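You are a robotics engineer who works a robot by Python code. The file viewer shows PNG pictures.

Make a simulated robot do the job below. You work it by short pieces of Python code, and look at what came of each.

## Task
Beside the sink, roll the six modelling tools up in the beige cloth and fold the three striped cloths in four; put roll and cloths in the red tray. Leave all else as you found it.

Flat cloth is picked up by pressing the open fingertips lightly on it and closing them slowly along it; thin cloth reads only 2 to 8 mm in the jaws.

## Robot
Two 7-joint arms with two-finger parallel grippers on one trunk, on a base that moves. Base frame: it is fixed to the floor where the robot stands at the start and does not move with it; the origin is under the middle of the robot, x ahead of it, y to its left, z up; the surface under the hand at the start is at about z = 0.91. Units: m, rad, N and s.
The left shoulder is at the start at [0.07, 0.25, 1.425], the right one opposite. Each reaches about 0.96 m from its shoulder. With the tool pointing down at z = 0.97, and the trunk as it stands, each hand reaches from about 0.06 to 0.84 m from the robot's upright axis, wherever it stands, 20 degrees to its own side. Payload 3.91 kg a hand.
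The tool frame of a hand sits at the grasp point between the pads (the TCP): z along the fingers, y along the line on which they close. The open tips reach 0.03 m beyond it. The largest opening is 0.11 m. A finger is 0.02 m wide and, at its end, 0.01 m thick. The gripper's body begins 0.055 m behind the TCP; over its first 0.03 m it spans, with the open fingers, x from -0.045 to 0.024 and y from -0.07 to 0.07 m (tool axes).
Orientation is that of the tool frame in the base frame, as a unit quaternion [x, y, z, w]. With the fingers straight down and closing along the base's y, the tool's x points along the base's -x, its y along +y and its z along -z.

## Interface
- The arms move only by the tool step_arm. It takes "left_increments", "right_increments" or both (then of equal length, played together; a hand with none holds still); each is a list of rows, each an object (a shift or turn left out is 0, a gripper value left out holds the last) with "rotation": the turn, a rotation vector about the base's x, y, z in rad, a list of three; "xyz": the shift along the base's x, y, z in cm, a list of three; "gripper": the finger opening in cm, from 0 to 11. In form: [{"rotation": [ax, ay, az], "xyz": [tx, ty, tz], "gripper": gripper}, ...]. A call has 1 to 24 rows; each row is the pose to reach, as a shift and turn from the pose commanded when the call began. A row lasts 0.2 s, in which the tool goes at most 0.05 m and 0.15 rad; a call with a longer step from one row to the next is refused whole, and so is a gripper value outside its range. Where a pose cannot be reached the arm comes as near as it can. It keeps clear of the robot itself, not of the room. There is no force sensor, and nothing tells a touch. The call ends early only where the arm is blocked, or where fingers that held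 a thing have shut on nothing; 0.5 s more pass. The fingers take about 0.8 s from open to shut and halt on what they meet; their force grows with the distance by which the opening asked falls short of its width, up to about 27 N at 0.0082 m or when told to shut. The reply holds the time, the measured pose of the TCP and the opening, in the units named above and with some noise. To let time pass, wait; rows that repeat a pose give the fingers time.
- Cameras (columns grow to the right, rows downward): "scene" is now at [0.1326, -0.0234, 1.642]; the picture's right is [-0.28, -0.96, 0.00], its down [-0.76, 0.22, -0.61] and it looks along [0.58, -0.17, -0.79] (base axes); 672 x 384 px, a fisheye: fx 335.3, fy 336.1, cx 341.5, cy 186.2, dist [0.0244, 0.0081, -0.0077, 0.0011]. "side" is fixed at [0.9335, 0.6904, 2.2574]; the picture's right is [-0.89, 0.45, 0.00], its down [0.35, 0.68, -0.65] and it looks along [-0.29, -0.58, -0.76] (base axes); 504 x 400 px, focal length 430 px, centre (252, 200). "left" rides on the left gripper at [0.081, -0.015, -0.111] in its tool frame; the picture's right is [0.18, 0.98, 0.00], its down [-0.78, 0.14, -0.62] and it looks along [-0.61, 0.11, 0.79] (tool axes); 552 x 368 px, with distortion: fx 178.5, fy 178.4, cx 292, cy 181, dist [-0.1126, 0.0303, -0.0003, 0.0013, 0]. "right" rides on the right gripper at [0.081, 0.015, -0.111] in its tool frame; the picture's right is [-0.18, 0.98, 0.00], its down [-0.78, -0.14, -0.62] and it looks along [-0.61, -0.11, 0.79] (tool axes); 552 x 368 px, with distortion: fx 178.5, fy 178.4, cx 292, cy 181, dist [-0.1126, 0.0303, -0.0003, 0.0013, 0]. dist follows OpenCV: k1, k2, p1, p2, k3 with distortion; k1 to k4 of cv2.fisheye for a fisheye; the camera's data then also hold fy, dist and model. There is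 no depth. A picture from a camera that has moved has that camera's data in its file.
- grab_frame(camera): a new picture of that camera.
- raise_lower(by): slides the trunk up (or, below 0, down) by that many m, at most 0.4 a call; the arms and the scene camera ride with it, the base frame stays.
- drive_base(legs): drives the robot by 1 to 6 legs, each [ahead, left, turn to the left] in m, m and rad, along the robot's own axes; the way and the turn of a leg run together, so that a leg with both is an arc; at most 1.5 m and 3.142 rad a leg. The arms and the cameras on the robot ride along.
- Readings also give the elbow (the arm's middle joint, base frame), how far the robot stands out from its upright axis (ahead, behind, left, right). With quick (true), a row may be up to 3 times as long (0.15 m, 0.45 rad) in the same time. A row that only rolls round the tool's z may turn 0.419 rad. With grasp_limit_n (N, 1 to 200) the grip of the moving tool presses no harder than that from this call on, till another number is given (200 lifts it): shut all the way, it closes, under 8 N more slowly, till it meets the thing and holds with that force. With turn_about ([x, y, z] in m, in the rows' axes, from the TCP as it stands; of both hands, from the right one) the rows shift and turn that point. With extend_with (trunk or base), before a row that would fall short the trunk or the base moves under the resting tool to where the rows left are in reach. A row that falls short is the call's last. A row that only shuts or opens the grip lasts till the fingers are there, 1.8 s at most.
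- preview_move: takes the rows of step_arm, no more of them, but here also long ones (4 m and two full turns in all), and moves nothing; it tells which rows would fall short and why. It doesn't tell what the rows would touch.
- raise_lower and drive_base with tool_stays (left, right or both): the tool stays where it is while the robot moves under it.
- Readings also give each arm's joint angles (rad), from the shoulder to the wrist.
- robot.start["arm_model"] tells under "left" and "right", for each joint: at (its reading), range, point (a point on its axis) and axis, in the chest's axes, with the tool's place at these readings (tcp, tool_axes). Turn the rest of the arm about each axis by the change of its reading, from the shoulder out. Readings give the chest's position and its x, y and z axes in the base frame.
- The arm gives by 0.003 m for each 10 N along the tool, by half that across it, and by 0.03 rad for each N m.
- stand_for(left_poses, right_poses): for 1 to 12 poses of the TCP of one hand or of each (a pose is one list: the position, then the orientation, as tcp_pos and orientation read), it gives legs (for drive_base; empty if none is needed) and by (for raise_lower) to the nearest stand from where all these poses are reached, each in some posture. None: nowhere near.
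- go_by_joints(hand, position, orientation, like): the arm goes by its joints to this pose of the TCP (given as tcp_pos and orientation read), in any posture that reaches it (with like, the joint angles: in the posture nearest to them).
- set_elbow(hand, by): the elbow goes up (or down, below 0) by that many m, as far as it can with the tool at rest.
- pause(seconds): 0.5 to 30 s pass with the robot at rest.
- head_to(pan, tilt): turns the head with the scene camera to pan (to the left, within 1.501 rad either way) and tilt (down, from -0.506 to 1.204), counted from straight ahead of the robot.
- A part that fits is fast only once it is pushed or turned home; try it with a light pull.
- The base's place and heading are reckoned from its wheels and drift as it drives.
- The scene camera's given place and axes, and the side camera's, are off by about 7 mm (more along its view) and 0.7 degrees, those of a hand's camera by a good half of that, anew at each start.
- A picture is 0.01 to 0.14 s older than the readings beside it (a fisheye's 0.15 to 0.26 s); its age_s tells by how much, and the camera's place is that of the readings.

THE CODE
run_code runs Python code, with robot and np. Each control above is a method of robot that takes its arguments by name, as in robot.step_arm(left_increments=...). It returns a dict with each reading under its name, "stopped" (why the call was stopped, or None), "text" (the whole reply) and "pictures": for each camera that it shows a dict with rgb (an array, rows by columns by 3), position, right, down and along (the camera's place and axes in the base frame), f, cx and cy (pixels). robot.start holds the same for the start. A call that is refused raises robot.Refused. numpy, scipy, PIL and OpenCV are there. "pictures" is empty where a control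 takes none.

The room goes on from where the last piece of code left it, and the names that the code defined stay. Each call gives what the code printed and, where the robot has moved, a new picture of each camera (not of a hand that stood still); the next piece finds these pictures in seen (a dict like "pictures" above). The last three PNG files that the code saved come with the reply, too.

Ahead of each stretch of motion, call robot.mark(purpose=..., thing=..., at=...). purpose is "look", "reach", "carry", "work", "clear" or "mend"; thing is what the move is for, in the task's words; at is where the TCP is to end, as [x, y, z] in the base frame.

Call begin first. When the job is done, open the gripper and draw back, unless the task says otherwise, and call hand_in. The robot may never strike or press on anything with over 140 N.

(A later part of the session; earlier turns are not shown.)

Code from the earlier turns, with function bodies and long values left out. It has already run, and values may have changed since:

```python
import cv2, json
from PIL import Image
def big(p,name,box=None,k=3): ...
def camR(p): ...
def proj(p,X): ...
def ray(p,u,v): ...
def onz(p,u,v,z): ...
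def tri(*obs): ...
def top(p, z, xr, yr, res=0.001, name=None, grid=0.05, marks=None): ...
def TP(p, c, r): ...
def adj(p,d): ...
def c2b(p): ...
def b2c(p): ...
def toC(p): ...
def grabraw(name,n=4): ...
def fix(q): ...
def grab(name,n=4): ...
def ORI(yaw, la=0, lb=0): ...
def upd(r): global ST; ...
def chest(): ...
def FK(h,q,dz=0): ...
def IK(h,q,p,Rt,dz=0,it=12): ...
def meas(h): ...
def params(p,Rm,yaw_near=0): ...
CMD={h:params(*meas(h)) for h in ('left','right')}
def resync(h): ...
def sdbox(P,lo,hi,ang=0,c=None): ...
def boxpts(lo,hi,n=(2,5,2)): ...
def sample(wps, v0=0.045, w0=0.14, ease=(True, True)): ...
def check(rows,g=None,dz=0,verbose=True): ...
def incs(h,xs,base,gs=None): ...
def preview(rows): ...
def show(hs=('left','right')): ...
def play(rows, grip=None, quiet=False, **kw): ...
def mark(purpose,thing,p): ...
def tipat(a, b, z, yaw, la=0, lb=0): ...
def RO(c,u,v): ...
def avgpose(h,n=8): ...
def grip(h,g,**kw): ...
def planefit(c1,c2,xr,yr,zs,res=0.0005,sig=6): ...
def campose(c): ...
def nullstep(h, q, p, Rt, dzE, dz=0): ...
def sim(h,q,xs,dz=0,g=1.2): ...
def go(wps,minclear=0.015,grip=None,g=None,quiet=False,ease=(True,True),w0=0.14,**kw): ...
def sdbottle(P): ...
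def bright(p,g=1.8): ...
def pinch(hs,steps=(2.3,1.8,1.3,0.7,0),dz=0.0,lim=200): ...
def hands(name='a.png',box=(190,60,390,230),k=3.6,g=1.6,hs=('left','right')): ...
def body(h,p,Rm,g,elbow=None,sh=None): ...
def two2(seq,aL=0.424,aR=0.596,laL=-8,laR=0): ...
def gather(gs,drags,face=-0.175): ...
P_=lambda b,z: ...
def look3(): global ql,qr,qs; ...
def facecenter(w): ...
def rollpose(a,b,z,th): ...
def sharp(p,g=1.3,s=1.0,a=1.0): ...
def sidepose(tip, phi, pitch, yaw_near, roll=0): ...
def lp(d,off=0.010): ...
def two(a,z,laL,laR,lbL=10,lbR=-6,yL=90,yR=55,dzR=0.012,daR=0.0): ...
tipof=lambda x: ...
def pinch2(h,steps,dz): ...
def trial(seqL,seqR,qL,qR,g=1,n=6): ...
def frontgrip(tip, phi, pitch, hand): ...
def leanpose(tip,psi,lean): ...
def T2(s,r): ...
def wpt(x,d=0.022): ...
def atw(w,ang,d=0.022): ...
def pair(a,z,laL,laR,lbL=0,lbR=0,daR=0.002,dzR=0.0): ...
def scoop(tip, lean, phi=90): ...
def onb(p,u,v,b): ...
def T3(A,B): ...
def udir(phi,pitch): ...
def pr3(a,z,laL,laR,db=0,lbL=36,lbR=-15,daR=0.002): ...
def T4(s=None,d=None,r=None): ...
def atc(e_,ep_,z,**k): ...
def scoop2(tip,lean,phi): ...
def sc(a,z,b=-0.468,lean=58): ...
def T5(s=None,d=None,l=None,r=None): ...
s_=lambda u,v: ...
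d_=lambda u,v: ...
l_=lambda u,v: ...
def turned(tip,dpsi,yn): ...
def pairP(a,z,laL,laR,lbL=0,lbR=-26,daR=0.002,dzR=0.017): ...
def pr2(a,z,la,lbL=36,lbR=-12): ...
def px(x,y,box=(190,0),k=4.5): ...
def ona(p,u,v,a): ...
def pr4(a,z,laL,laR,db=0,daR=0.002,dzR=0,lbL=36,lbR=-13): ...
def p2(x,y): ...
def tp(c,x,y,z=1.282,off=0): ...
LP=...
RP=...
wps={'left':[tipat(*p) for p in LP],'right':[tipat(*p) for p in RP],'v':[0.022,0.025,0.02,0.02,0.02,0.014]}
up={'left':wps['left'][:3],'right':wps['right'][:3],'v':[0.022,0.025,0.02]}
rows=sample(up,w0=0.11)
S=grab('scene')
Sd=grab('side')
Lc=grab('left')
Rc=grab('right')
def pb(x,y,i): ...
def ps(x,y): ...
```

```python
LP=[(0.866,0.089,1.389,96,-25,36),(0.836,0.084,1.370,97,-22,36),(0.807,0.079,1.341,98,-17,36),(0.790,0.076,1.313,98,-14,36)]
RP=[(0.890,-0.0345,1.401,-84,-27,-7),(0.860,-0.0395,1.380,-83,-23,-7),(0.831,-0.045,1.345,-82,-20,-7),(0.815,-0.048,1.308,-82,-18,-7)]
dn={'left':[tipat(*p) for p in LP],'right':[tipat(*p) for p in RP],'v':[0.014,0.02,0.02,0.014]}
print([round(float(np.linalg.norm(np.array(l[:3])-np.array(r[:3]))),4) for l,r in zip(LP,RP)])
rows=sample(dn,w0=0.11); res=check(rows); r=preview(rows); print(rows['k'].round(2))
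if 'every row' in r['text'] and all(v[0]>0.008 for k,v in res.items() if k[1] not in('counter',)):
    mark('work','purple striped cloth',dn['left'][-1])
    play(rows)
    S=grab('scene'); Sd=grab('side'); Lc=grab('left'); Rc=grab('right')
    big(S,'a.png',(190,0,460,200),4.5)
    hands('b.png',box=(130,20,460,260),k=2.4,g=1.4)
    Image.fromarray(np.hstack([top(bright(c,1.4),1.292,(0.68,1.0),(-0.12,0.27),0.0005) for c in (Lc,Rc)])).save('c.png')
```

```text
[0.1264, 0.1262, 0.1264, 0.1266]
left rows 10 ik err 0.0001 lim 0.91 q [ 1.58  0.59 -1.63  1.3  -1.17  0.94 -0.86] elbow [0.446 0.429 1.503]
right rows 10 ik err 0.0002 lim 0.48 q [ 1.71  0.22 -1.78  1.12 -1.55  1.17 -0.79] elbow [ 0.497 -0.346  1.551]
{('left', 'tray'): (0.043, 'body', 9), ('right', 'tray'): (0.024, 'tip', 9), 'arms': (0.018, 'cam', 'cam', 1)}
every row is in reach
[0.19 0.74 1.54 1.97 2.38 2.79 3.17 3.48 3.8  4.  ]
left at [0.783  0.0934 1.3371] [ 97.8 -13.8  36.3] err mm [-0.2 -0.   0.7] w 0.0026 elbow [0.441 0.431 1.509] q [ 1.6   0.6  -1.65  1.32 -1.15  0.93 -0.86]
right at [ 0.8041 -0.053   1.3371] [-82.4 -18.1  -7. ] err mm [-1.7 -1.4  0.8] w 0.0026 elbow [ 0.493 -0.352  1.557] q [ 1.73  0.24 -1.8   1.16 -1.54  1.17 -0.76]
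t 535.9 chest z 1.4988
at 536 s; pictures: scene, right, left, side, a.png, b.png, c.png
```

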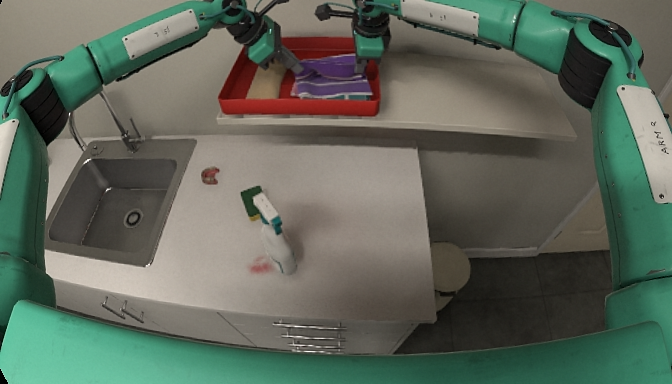

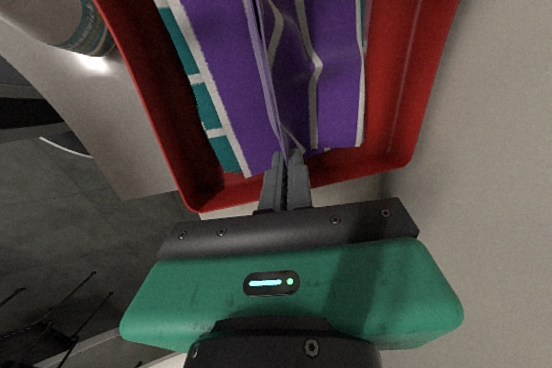

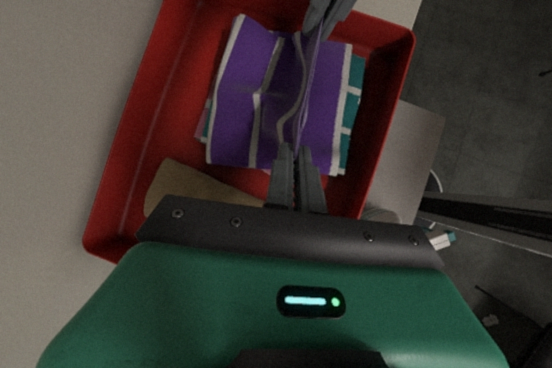

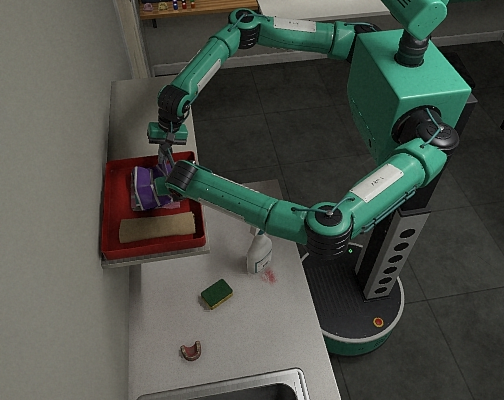

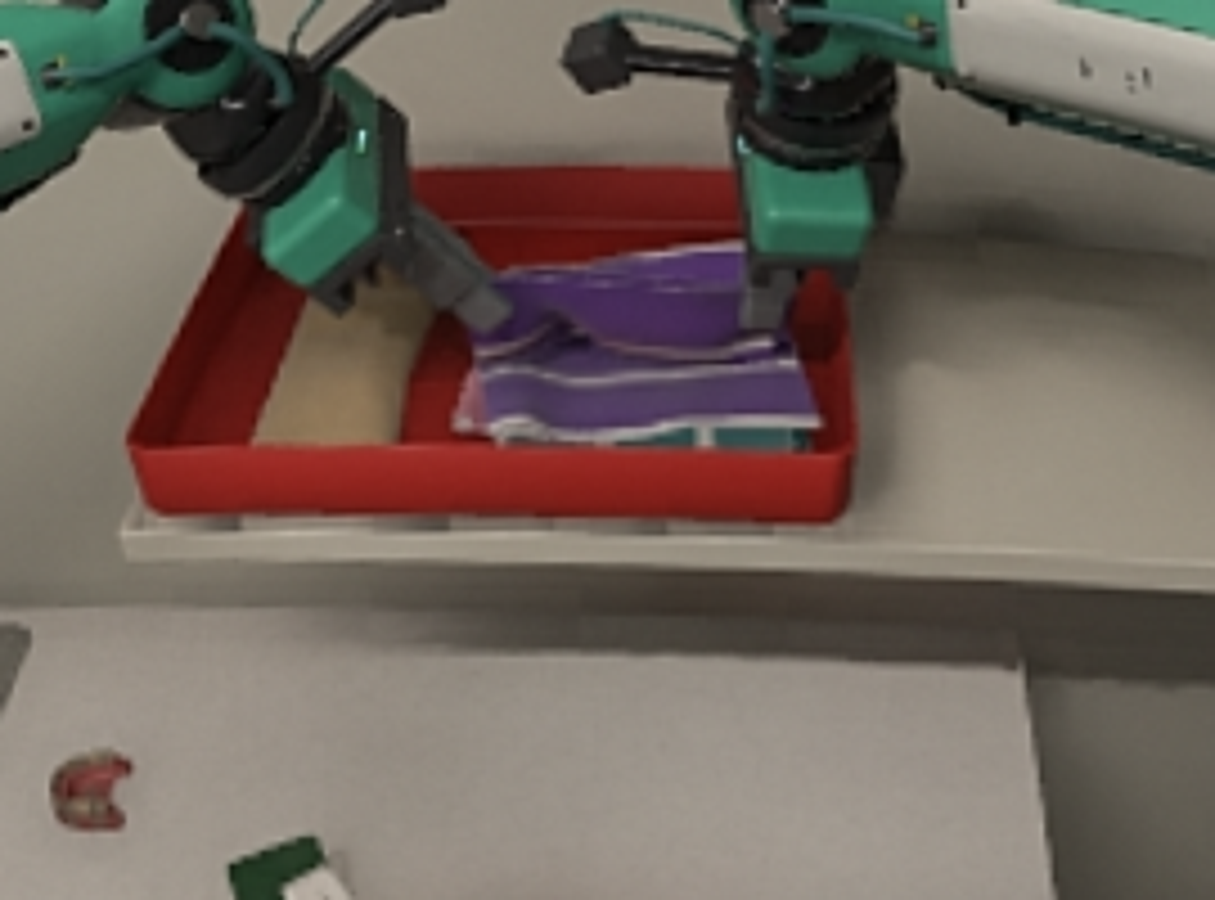

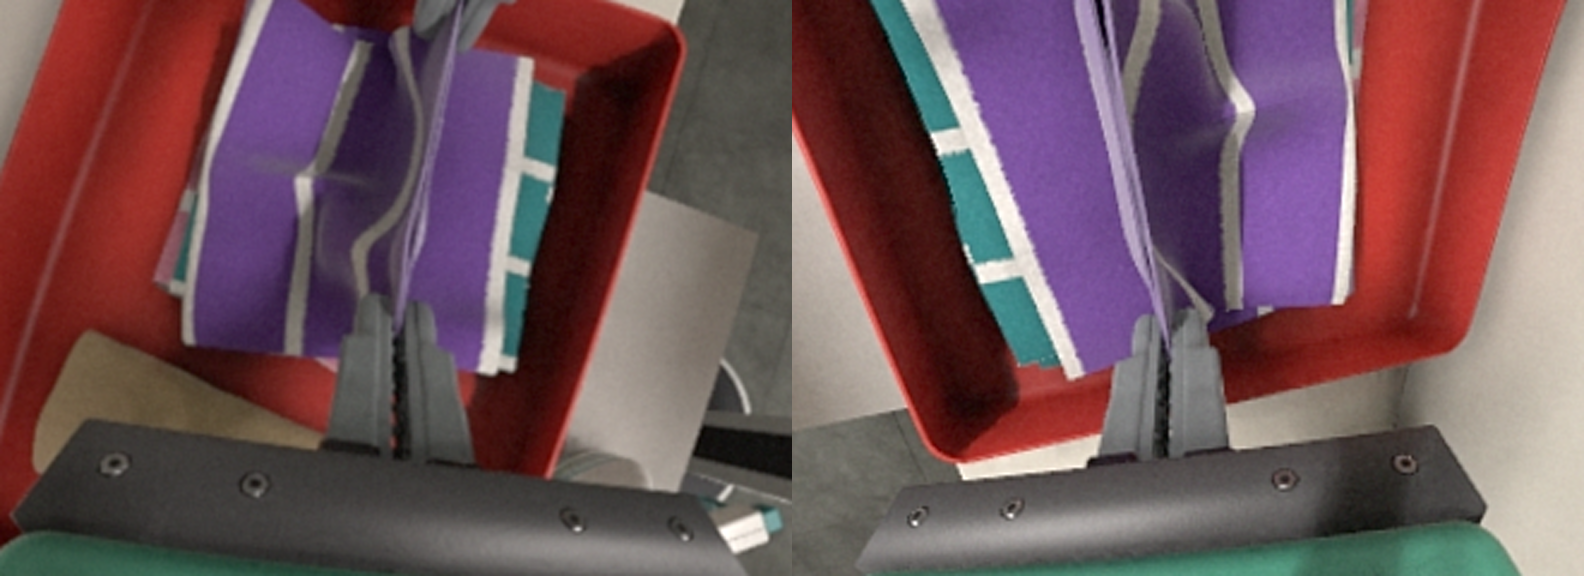

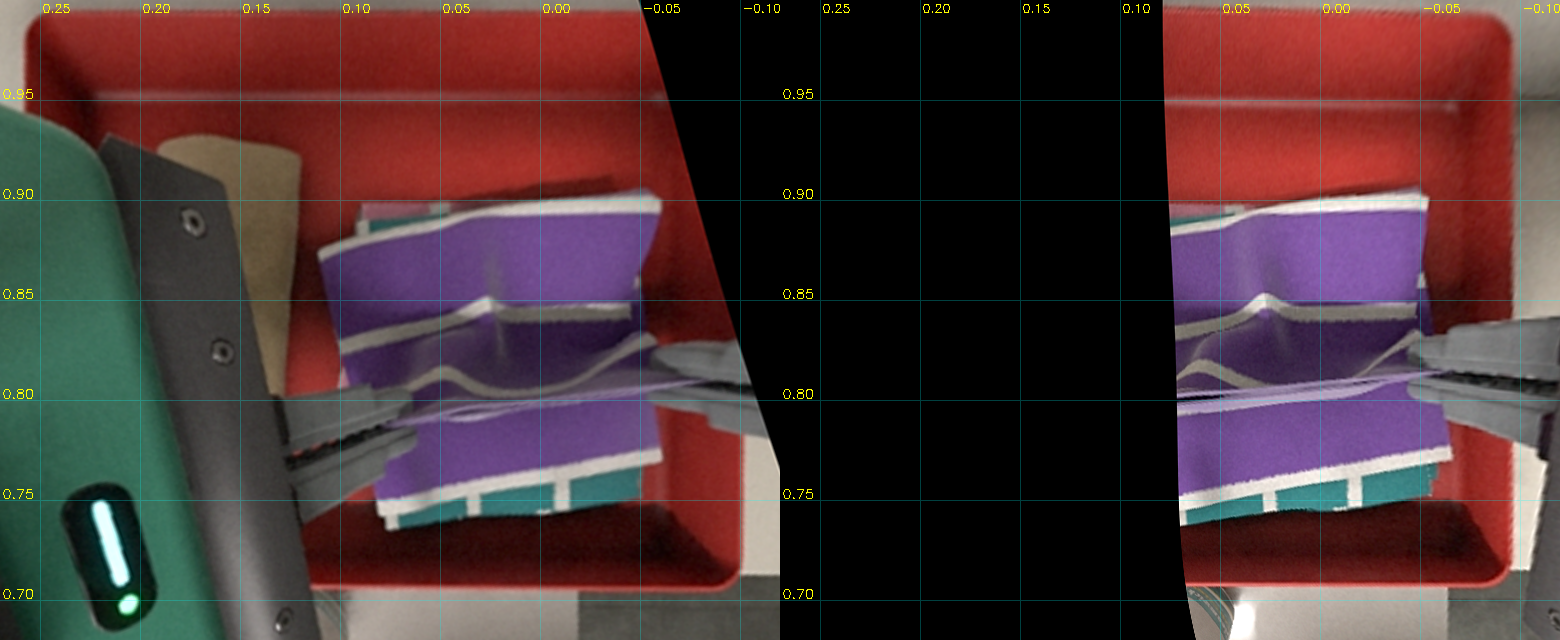

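```python
LP=[(0.783,0.077,1.316,98,-14,36),(0.765,0.084,1.345,96,-13,35),(0.752,0.098,1.39,94,-12,33)]
RP=[(0.807,-0.050,1.310,-82,-18,-7),(0.788,-0.060,1.342,-84,-16,-9),(0.772,-0.082,1.39,-86,-14,-12)]
endL=tipat(*LP[-1]); endR=tipat(*RP[-1])
c0={h:CMD[h].copy() for h in ('left','right')}
first={'left':tipat(*LP[0]),'right':tipat(*RP[0])}
pre={h:np.array([c0[h]+(first[h]-c0[h])*f for f in (0.1,0.4,1.0)]) for h in c0}
for h in c0: CMD[h]=first[h].copy()
r2=sample({'left':[tipat(*p) for p in LP[1:]],'right':[tipat(*p) for p in RP[1:]],'v':[0.016,0.025]},w0=0.11)
for h in c0: CMD[h]=c0[h]
rows={h:np.vstack([pre[h],r2[h]]) for h in c0}; rows['k']=np.r_[np.zeros(3),r2['k']]
res=check(rows,g=4.5); r=preview(rows)
if 'every row' in r['text'] and all(v[0]>0.008 for k,v in res.items() if k[1] not in('counter',)):
    mark('clear','purple striped cloth',endL)
    play(rows,grip={'left':{0:4.5},'right':{0:4.5}})
    S=grab('scene'); Sd=grab('side'); Lc=grab('left'); Rc=grab('right')
    big(S,'a.png',(190,0,460,200),4.5)
    hands('b.png',box=(130,20,460,260),k=2.4,g=1.4)
    Image.fromarray(np.hstack([top(bright(c,1.4),1.292,(0.68,1.0),(-0.12,0.27),0.0005) for c in (Lc,Rc)])).save('c.png')
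```

```text
left rows 9 ik err 0.0002 lim 0.91 q [ 1.74  0.66 -1.65  1.42 -1.15  1.08 -0.82] elbow [0.425 0.454 1.551]
right rows 9 ik err 0.0002 lim 0.63 q [ 1.82  0.38 -1.72  1.29 -1.4   1.27 -0.73] elbow [ 0.474 -0.405  1.589]
{('left', 'tray'): (0.024, 'tip', 4), ('right', 'shelf'): (0.044, 'tip', 0), ('right', 'tray'): (0.018, 'tip', 4), 'arms': (0.024, 'cam', 'cam', 0)}
every row is in reach
left at [0.7457 0.1149 1.4151] [ 94.1 -11.7  33.1] err mm [-0.4  0.7  0.6] w 0.0451 elbow [0.419 0.456 1.554] q [ 1.75  0.67 -1.65  1.44 -1.14  1.07 -0.82]
right at [ 0.7628 -0.0898  1.4197] [-86.2 -14.2 -11.6] err mm [-1.9 -1.6  1.2] w 0.0451 elbow [ 0.47  -0.411  1.592] q [ 1.83  0.39 -1.71  1.32 -1.41  1.27 -0.7 ]
t 538.4 chest z 1.4989
at 538 s; pictures: scene, right, left, side, a.png, b.png, c.png
```

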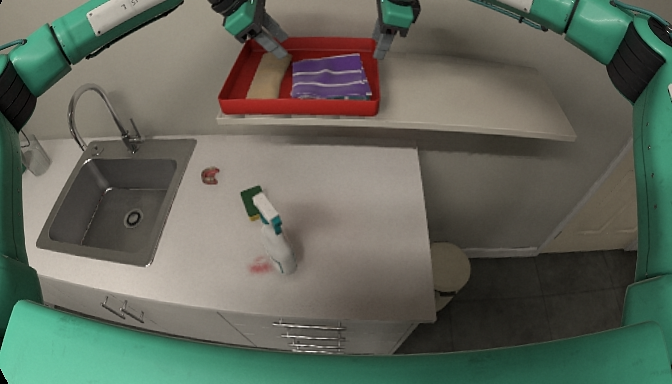

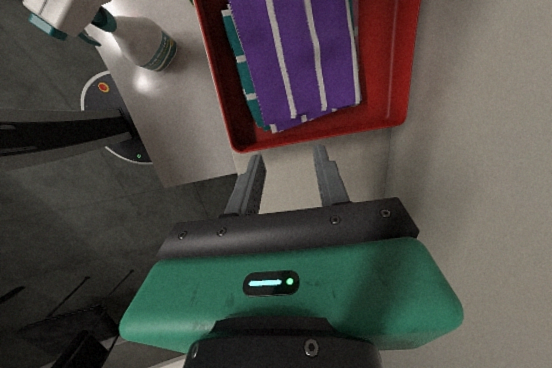

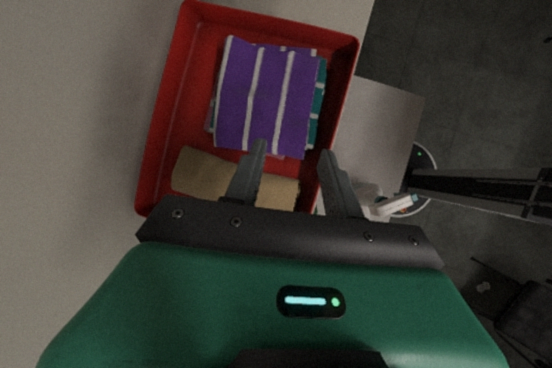

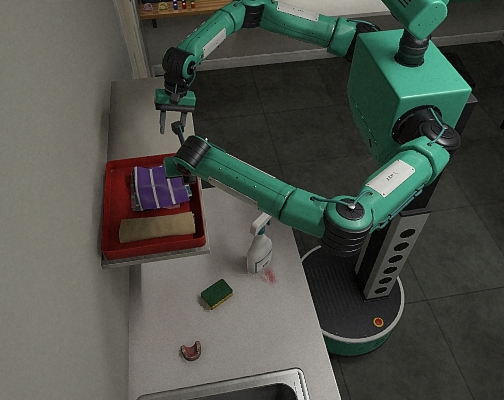

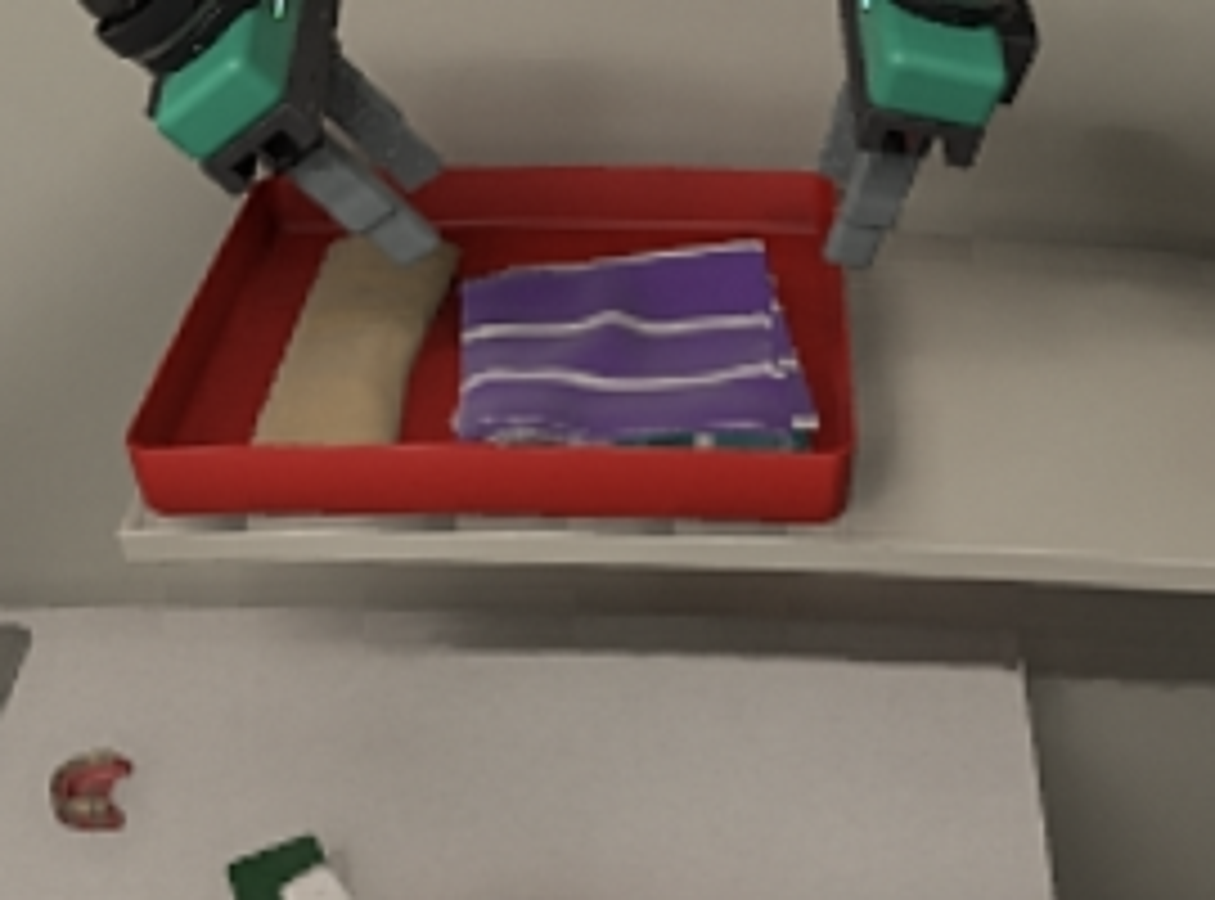

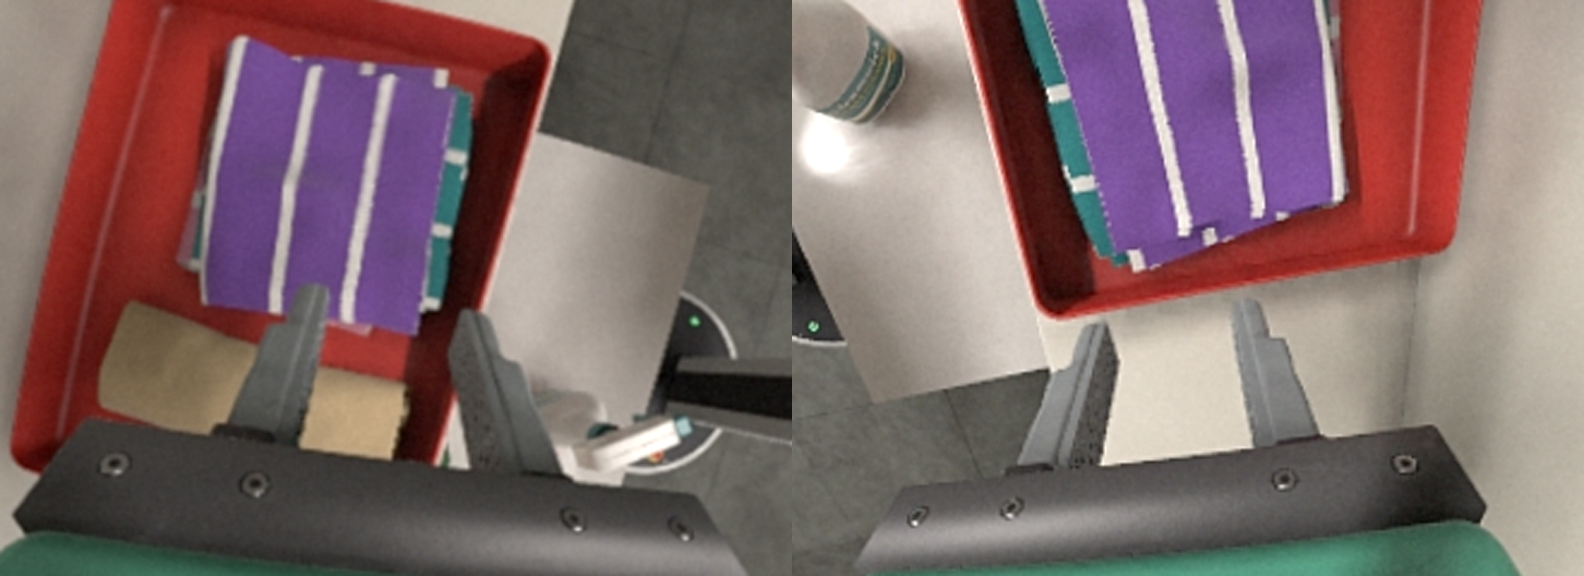

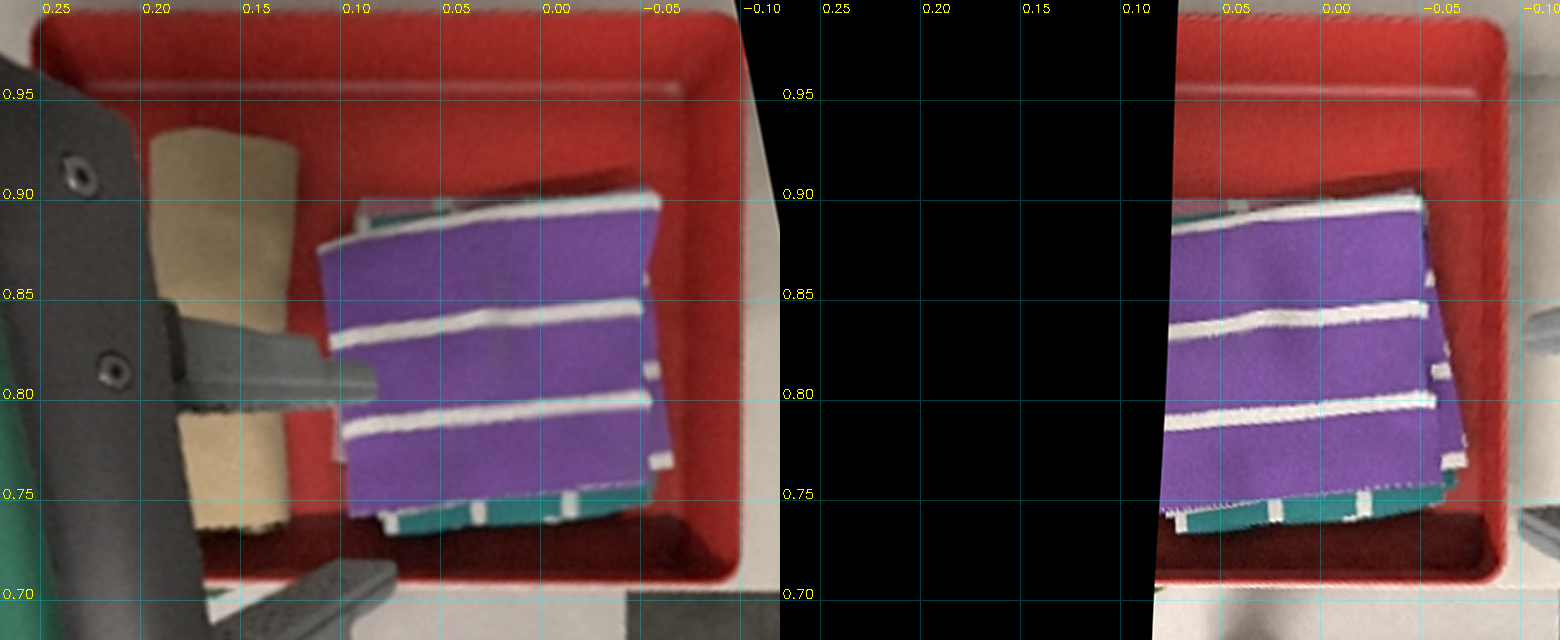

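```python
wps={'left':[tipat(0.66,0.17,1.425,92,-7,27),tipat(0.53,0.27,1.43,90,0,18)],'right':[tipat(0.67,-0.16,1.425,-88,-8,-13),tipat(0.53,-0.27,1.43,-90,0,-14)],'v':[0.04,0.04]}
rows=sample(wps,w0=0.11); res=check(rows,g=4.5); r=preview(rows)
if 'every row' in r['text'] and all(v[0]>0.02 for k,v in res.items()):
    mark('clear','red tray',wps['left'][-1])
    play(rows)
    S=grab('scene',8); Sd=grab('side',8)
    big(sharp(S,1.2),'a.png',(200,20,420,140),6)
    big(sharp(Sd,1.4),'b.png',(90,135,230,275),7.5)
```

```text
left rows 9 ik err 0.0001 lim 0.48 q [ 1.99  1.17 -1.69  1.95 -1.1   1.53 -0.76] elbow [0.261 0.583 1.567]
right rows 9 ik err 0.0000 lim 0.49 q [ 1.97  1.05 -1.66  2.   -1.14  1.52 -0.59] elbow [ 0.308 -0.613  1.582]
{}
every row is in reach
left at [0.5287 0.2794 1.4597] [90.   0.  18.3] err mm [-1.3  0.1  1.2] w 0.0451 elbow [0.255 0.584 1.566] q [ 1.98  1.18 -1.67  1.96 -1.1   1.53 -0.76]
right at [ 0.5262 -0.2788  1.4605] [-90.3  -0.1 -14.1] err mm [-3.8 -1.5  1.4] w 0.0451 elbow [ 0.302 -0.617  1.582] q [ 1.97  1.06 -1.65  2.02 -1.14  1.52 -0.58]
t 541.4 chest z 1.4998
at 541 s; pictures: scene, right, left, side, a.png, b.png
```

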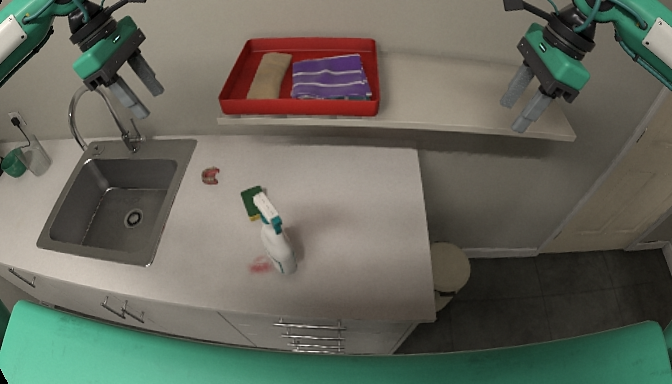

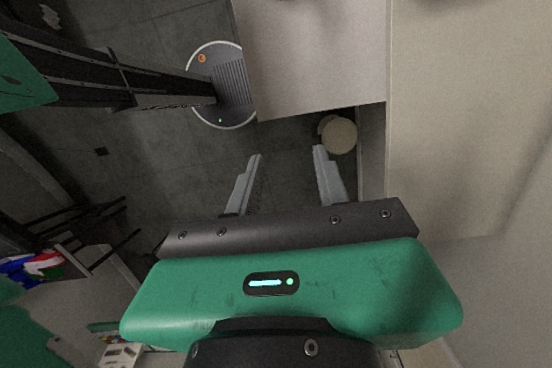

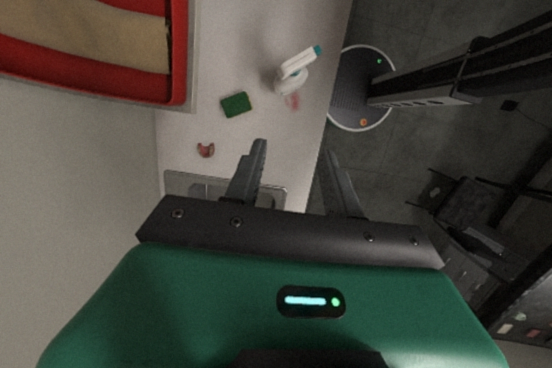

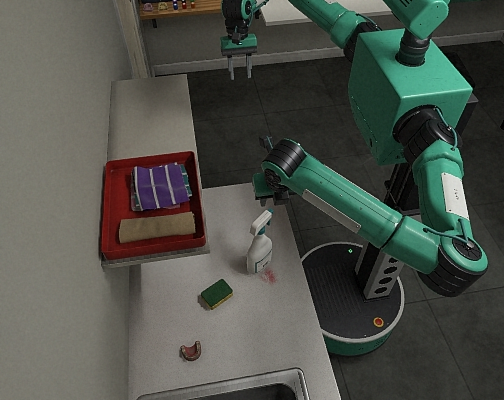

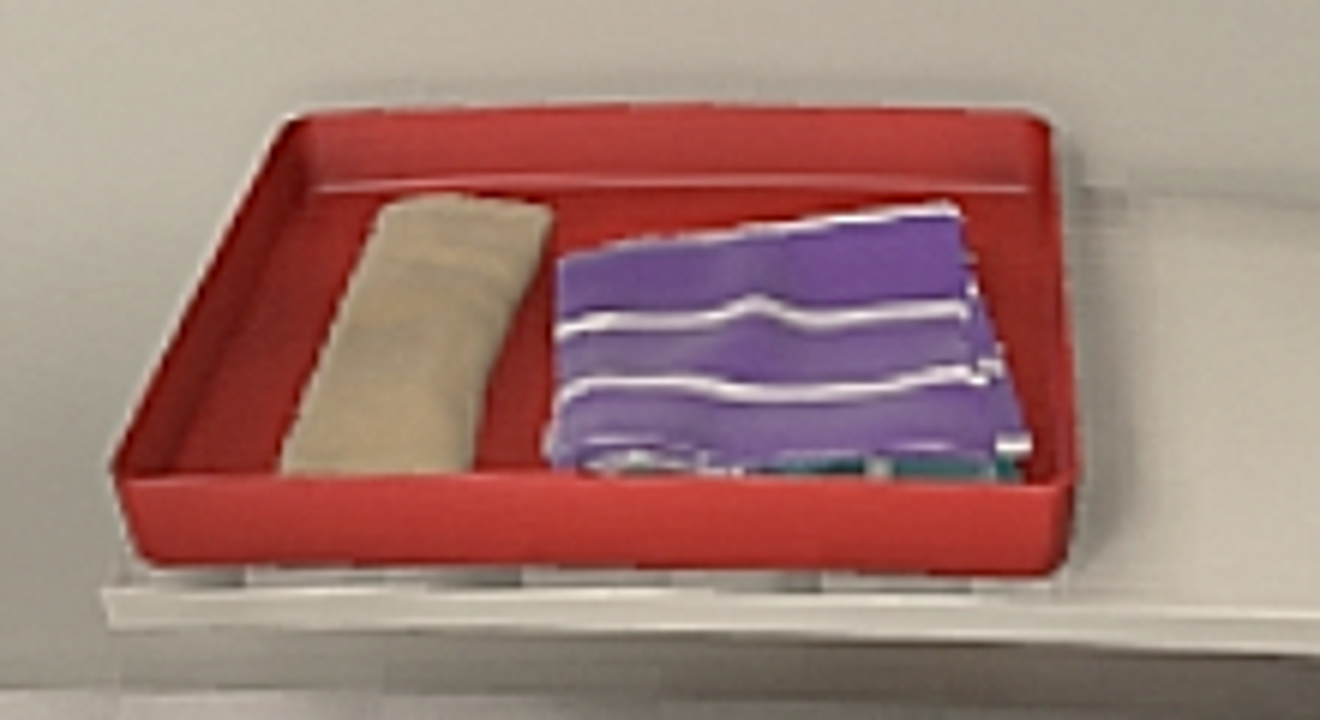

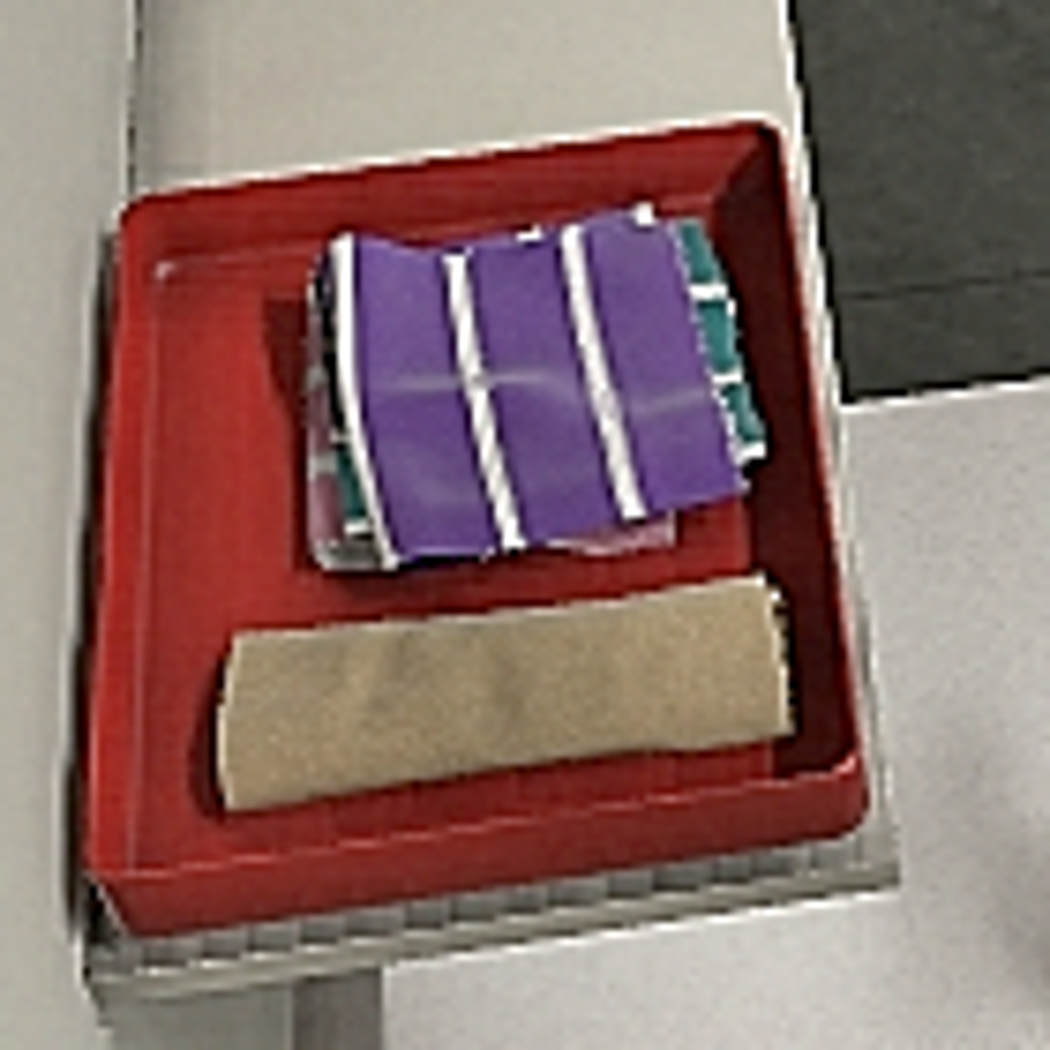

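```python
A=robot.start['pictures']['side']['rgb'].astype(np.uint8); B=grab('side',8)['rgb'].astype(np.uint8)
f=lambda im:cv2.resize(im[60:400,70:340],None,fx=2.9,fy=2.9,interpolation=cv2.INTER_CUBIC)
Image.fromarray(np.hstack([f(A),f(B)])).save('a.png')
```

```text
at 541 s; pictures: a.png
```

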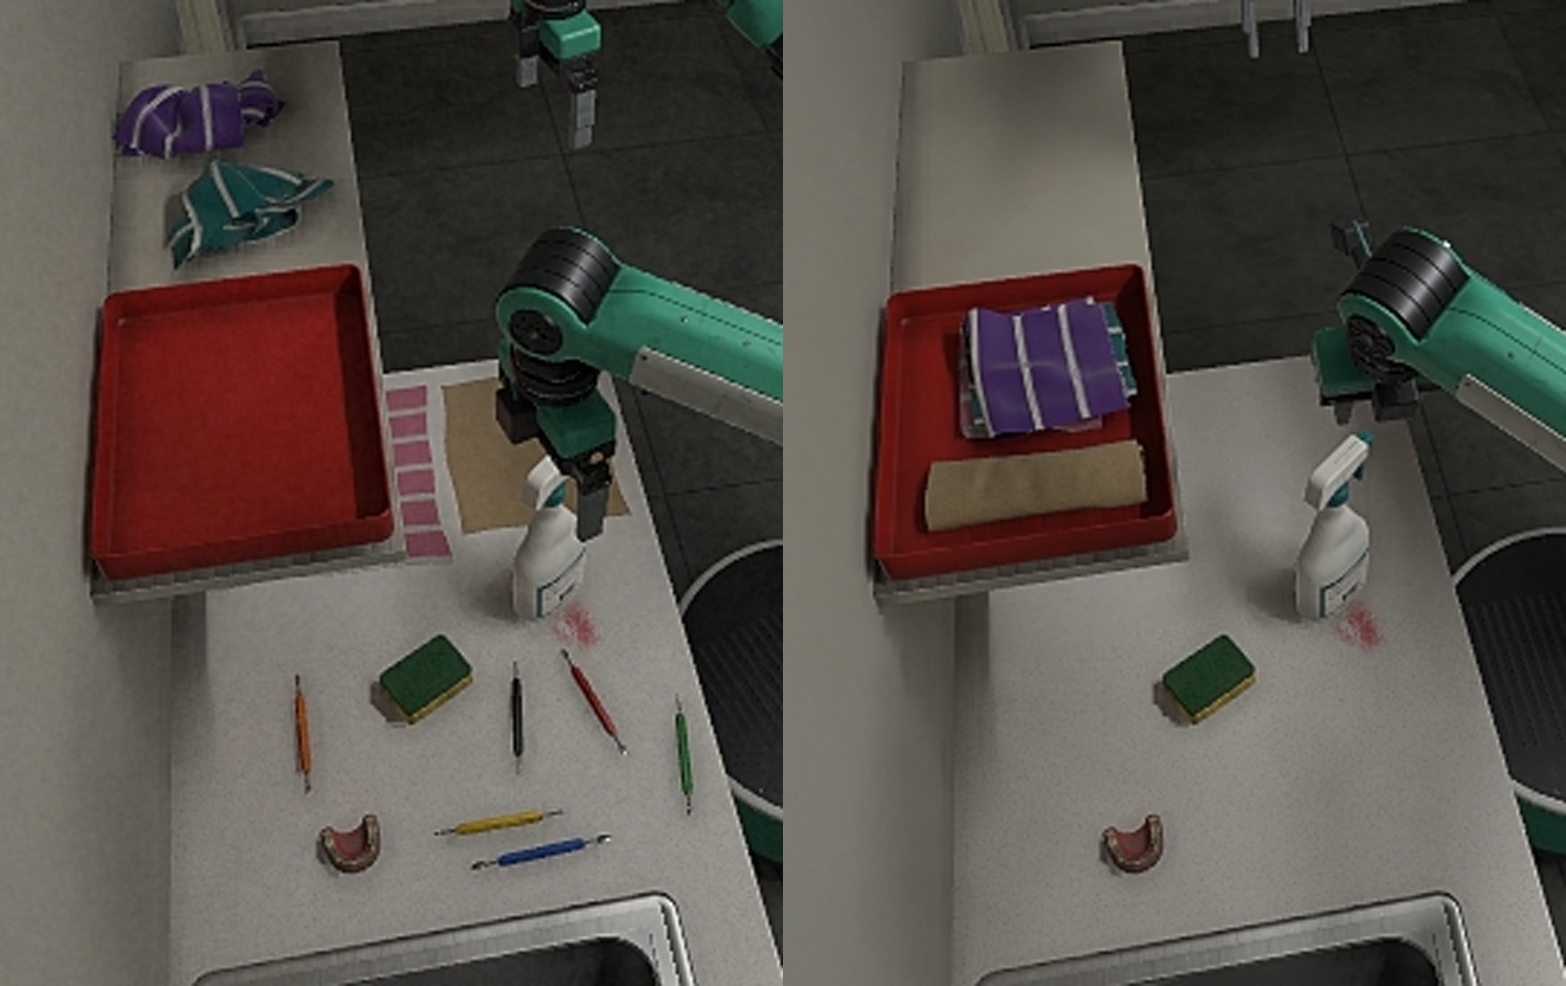

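Request:
hand_in()

```text
Handed in.
```

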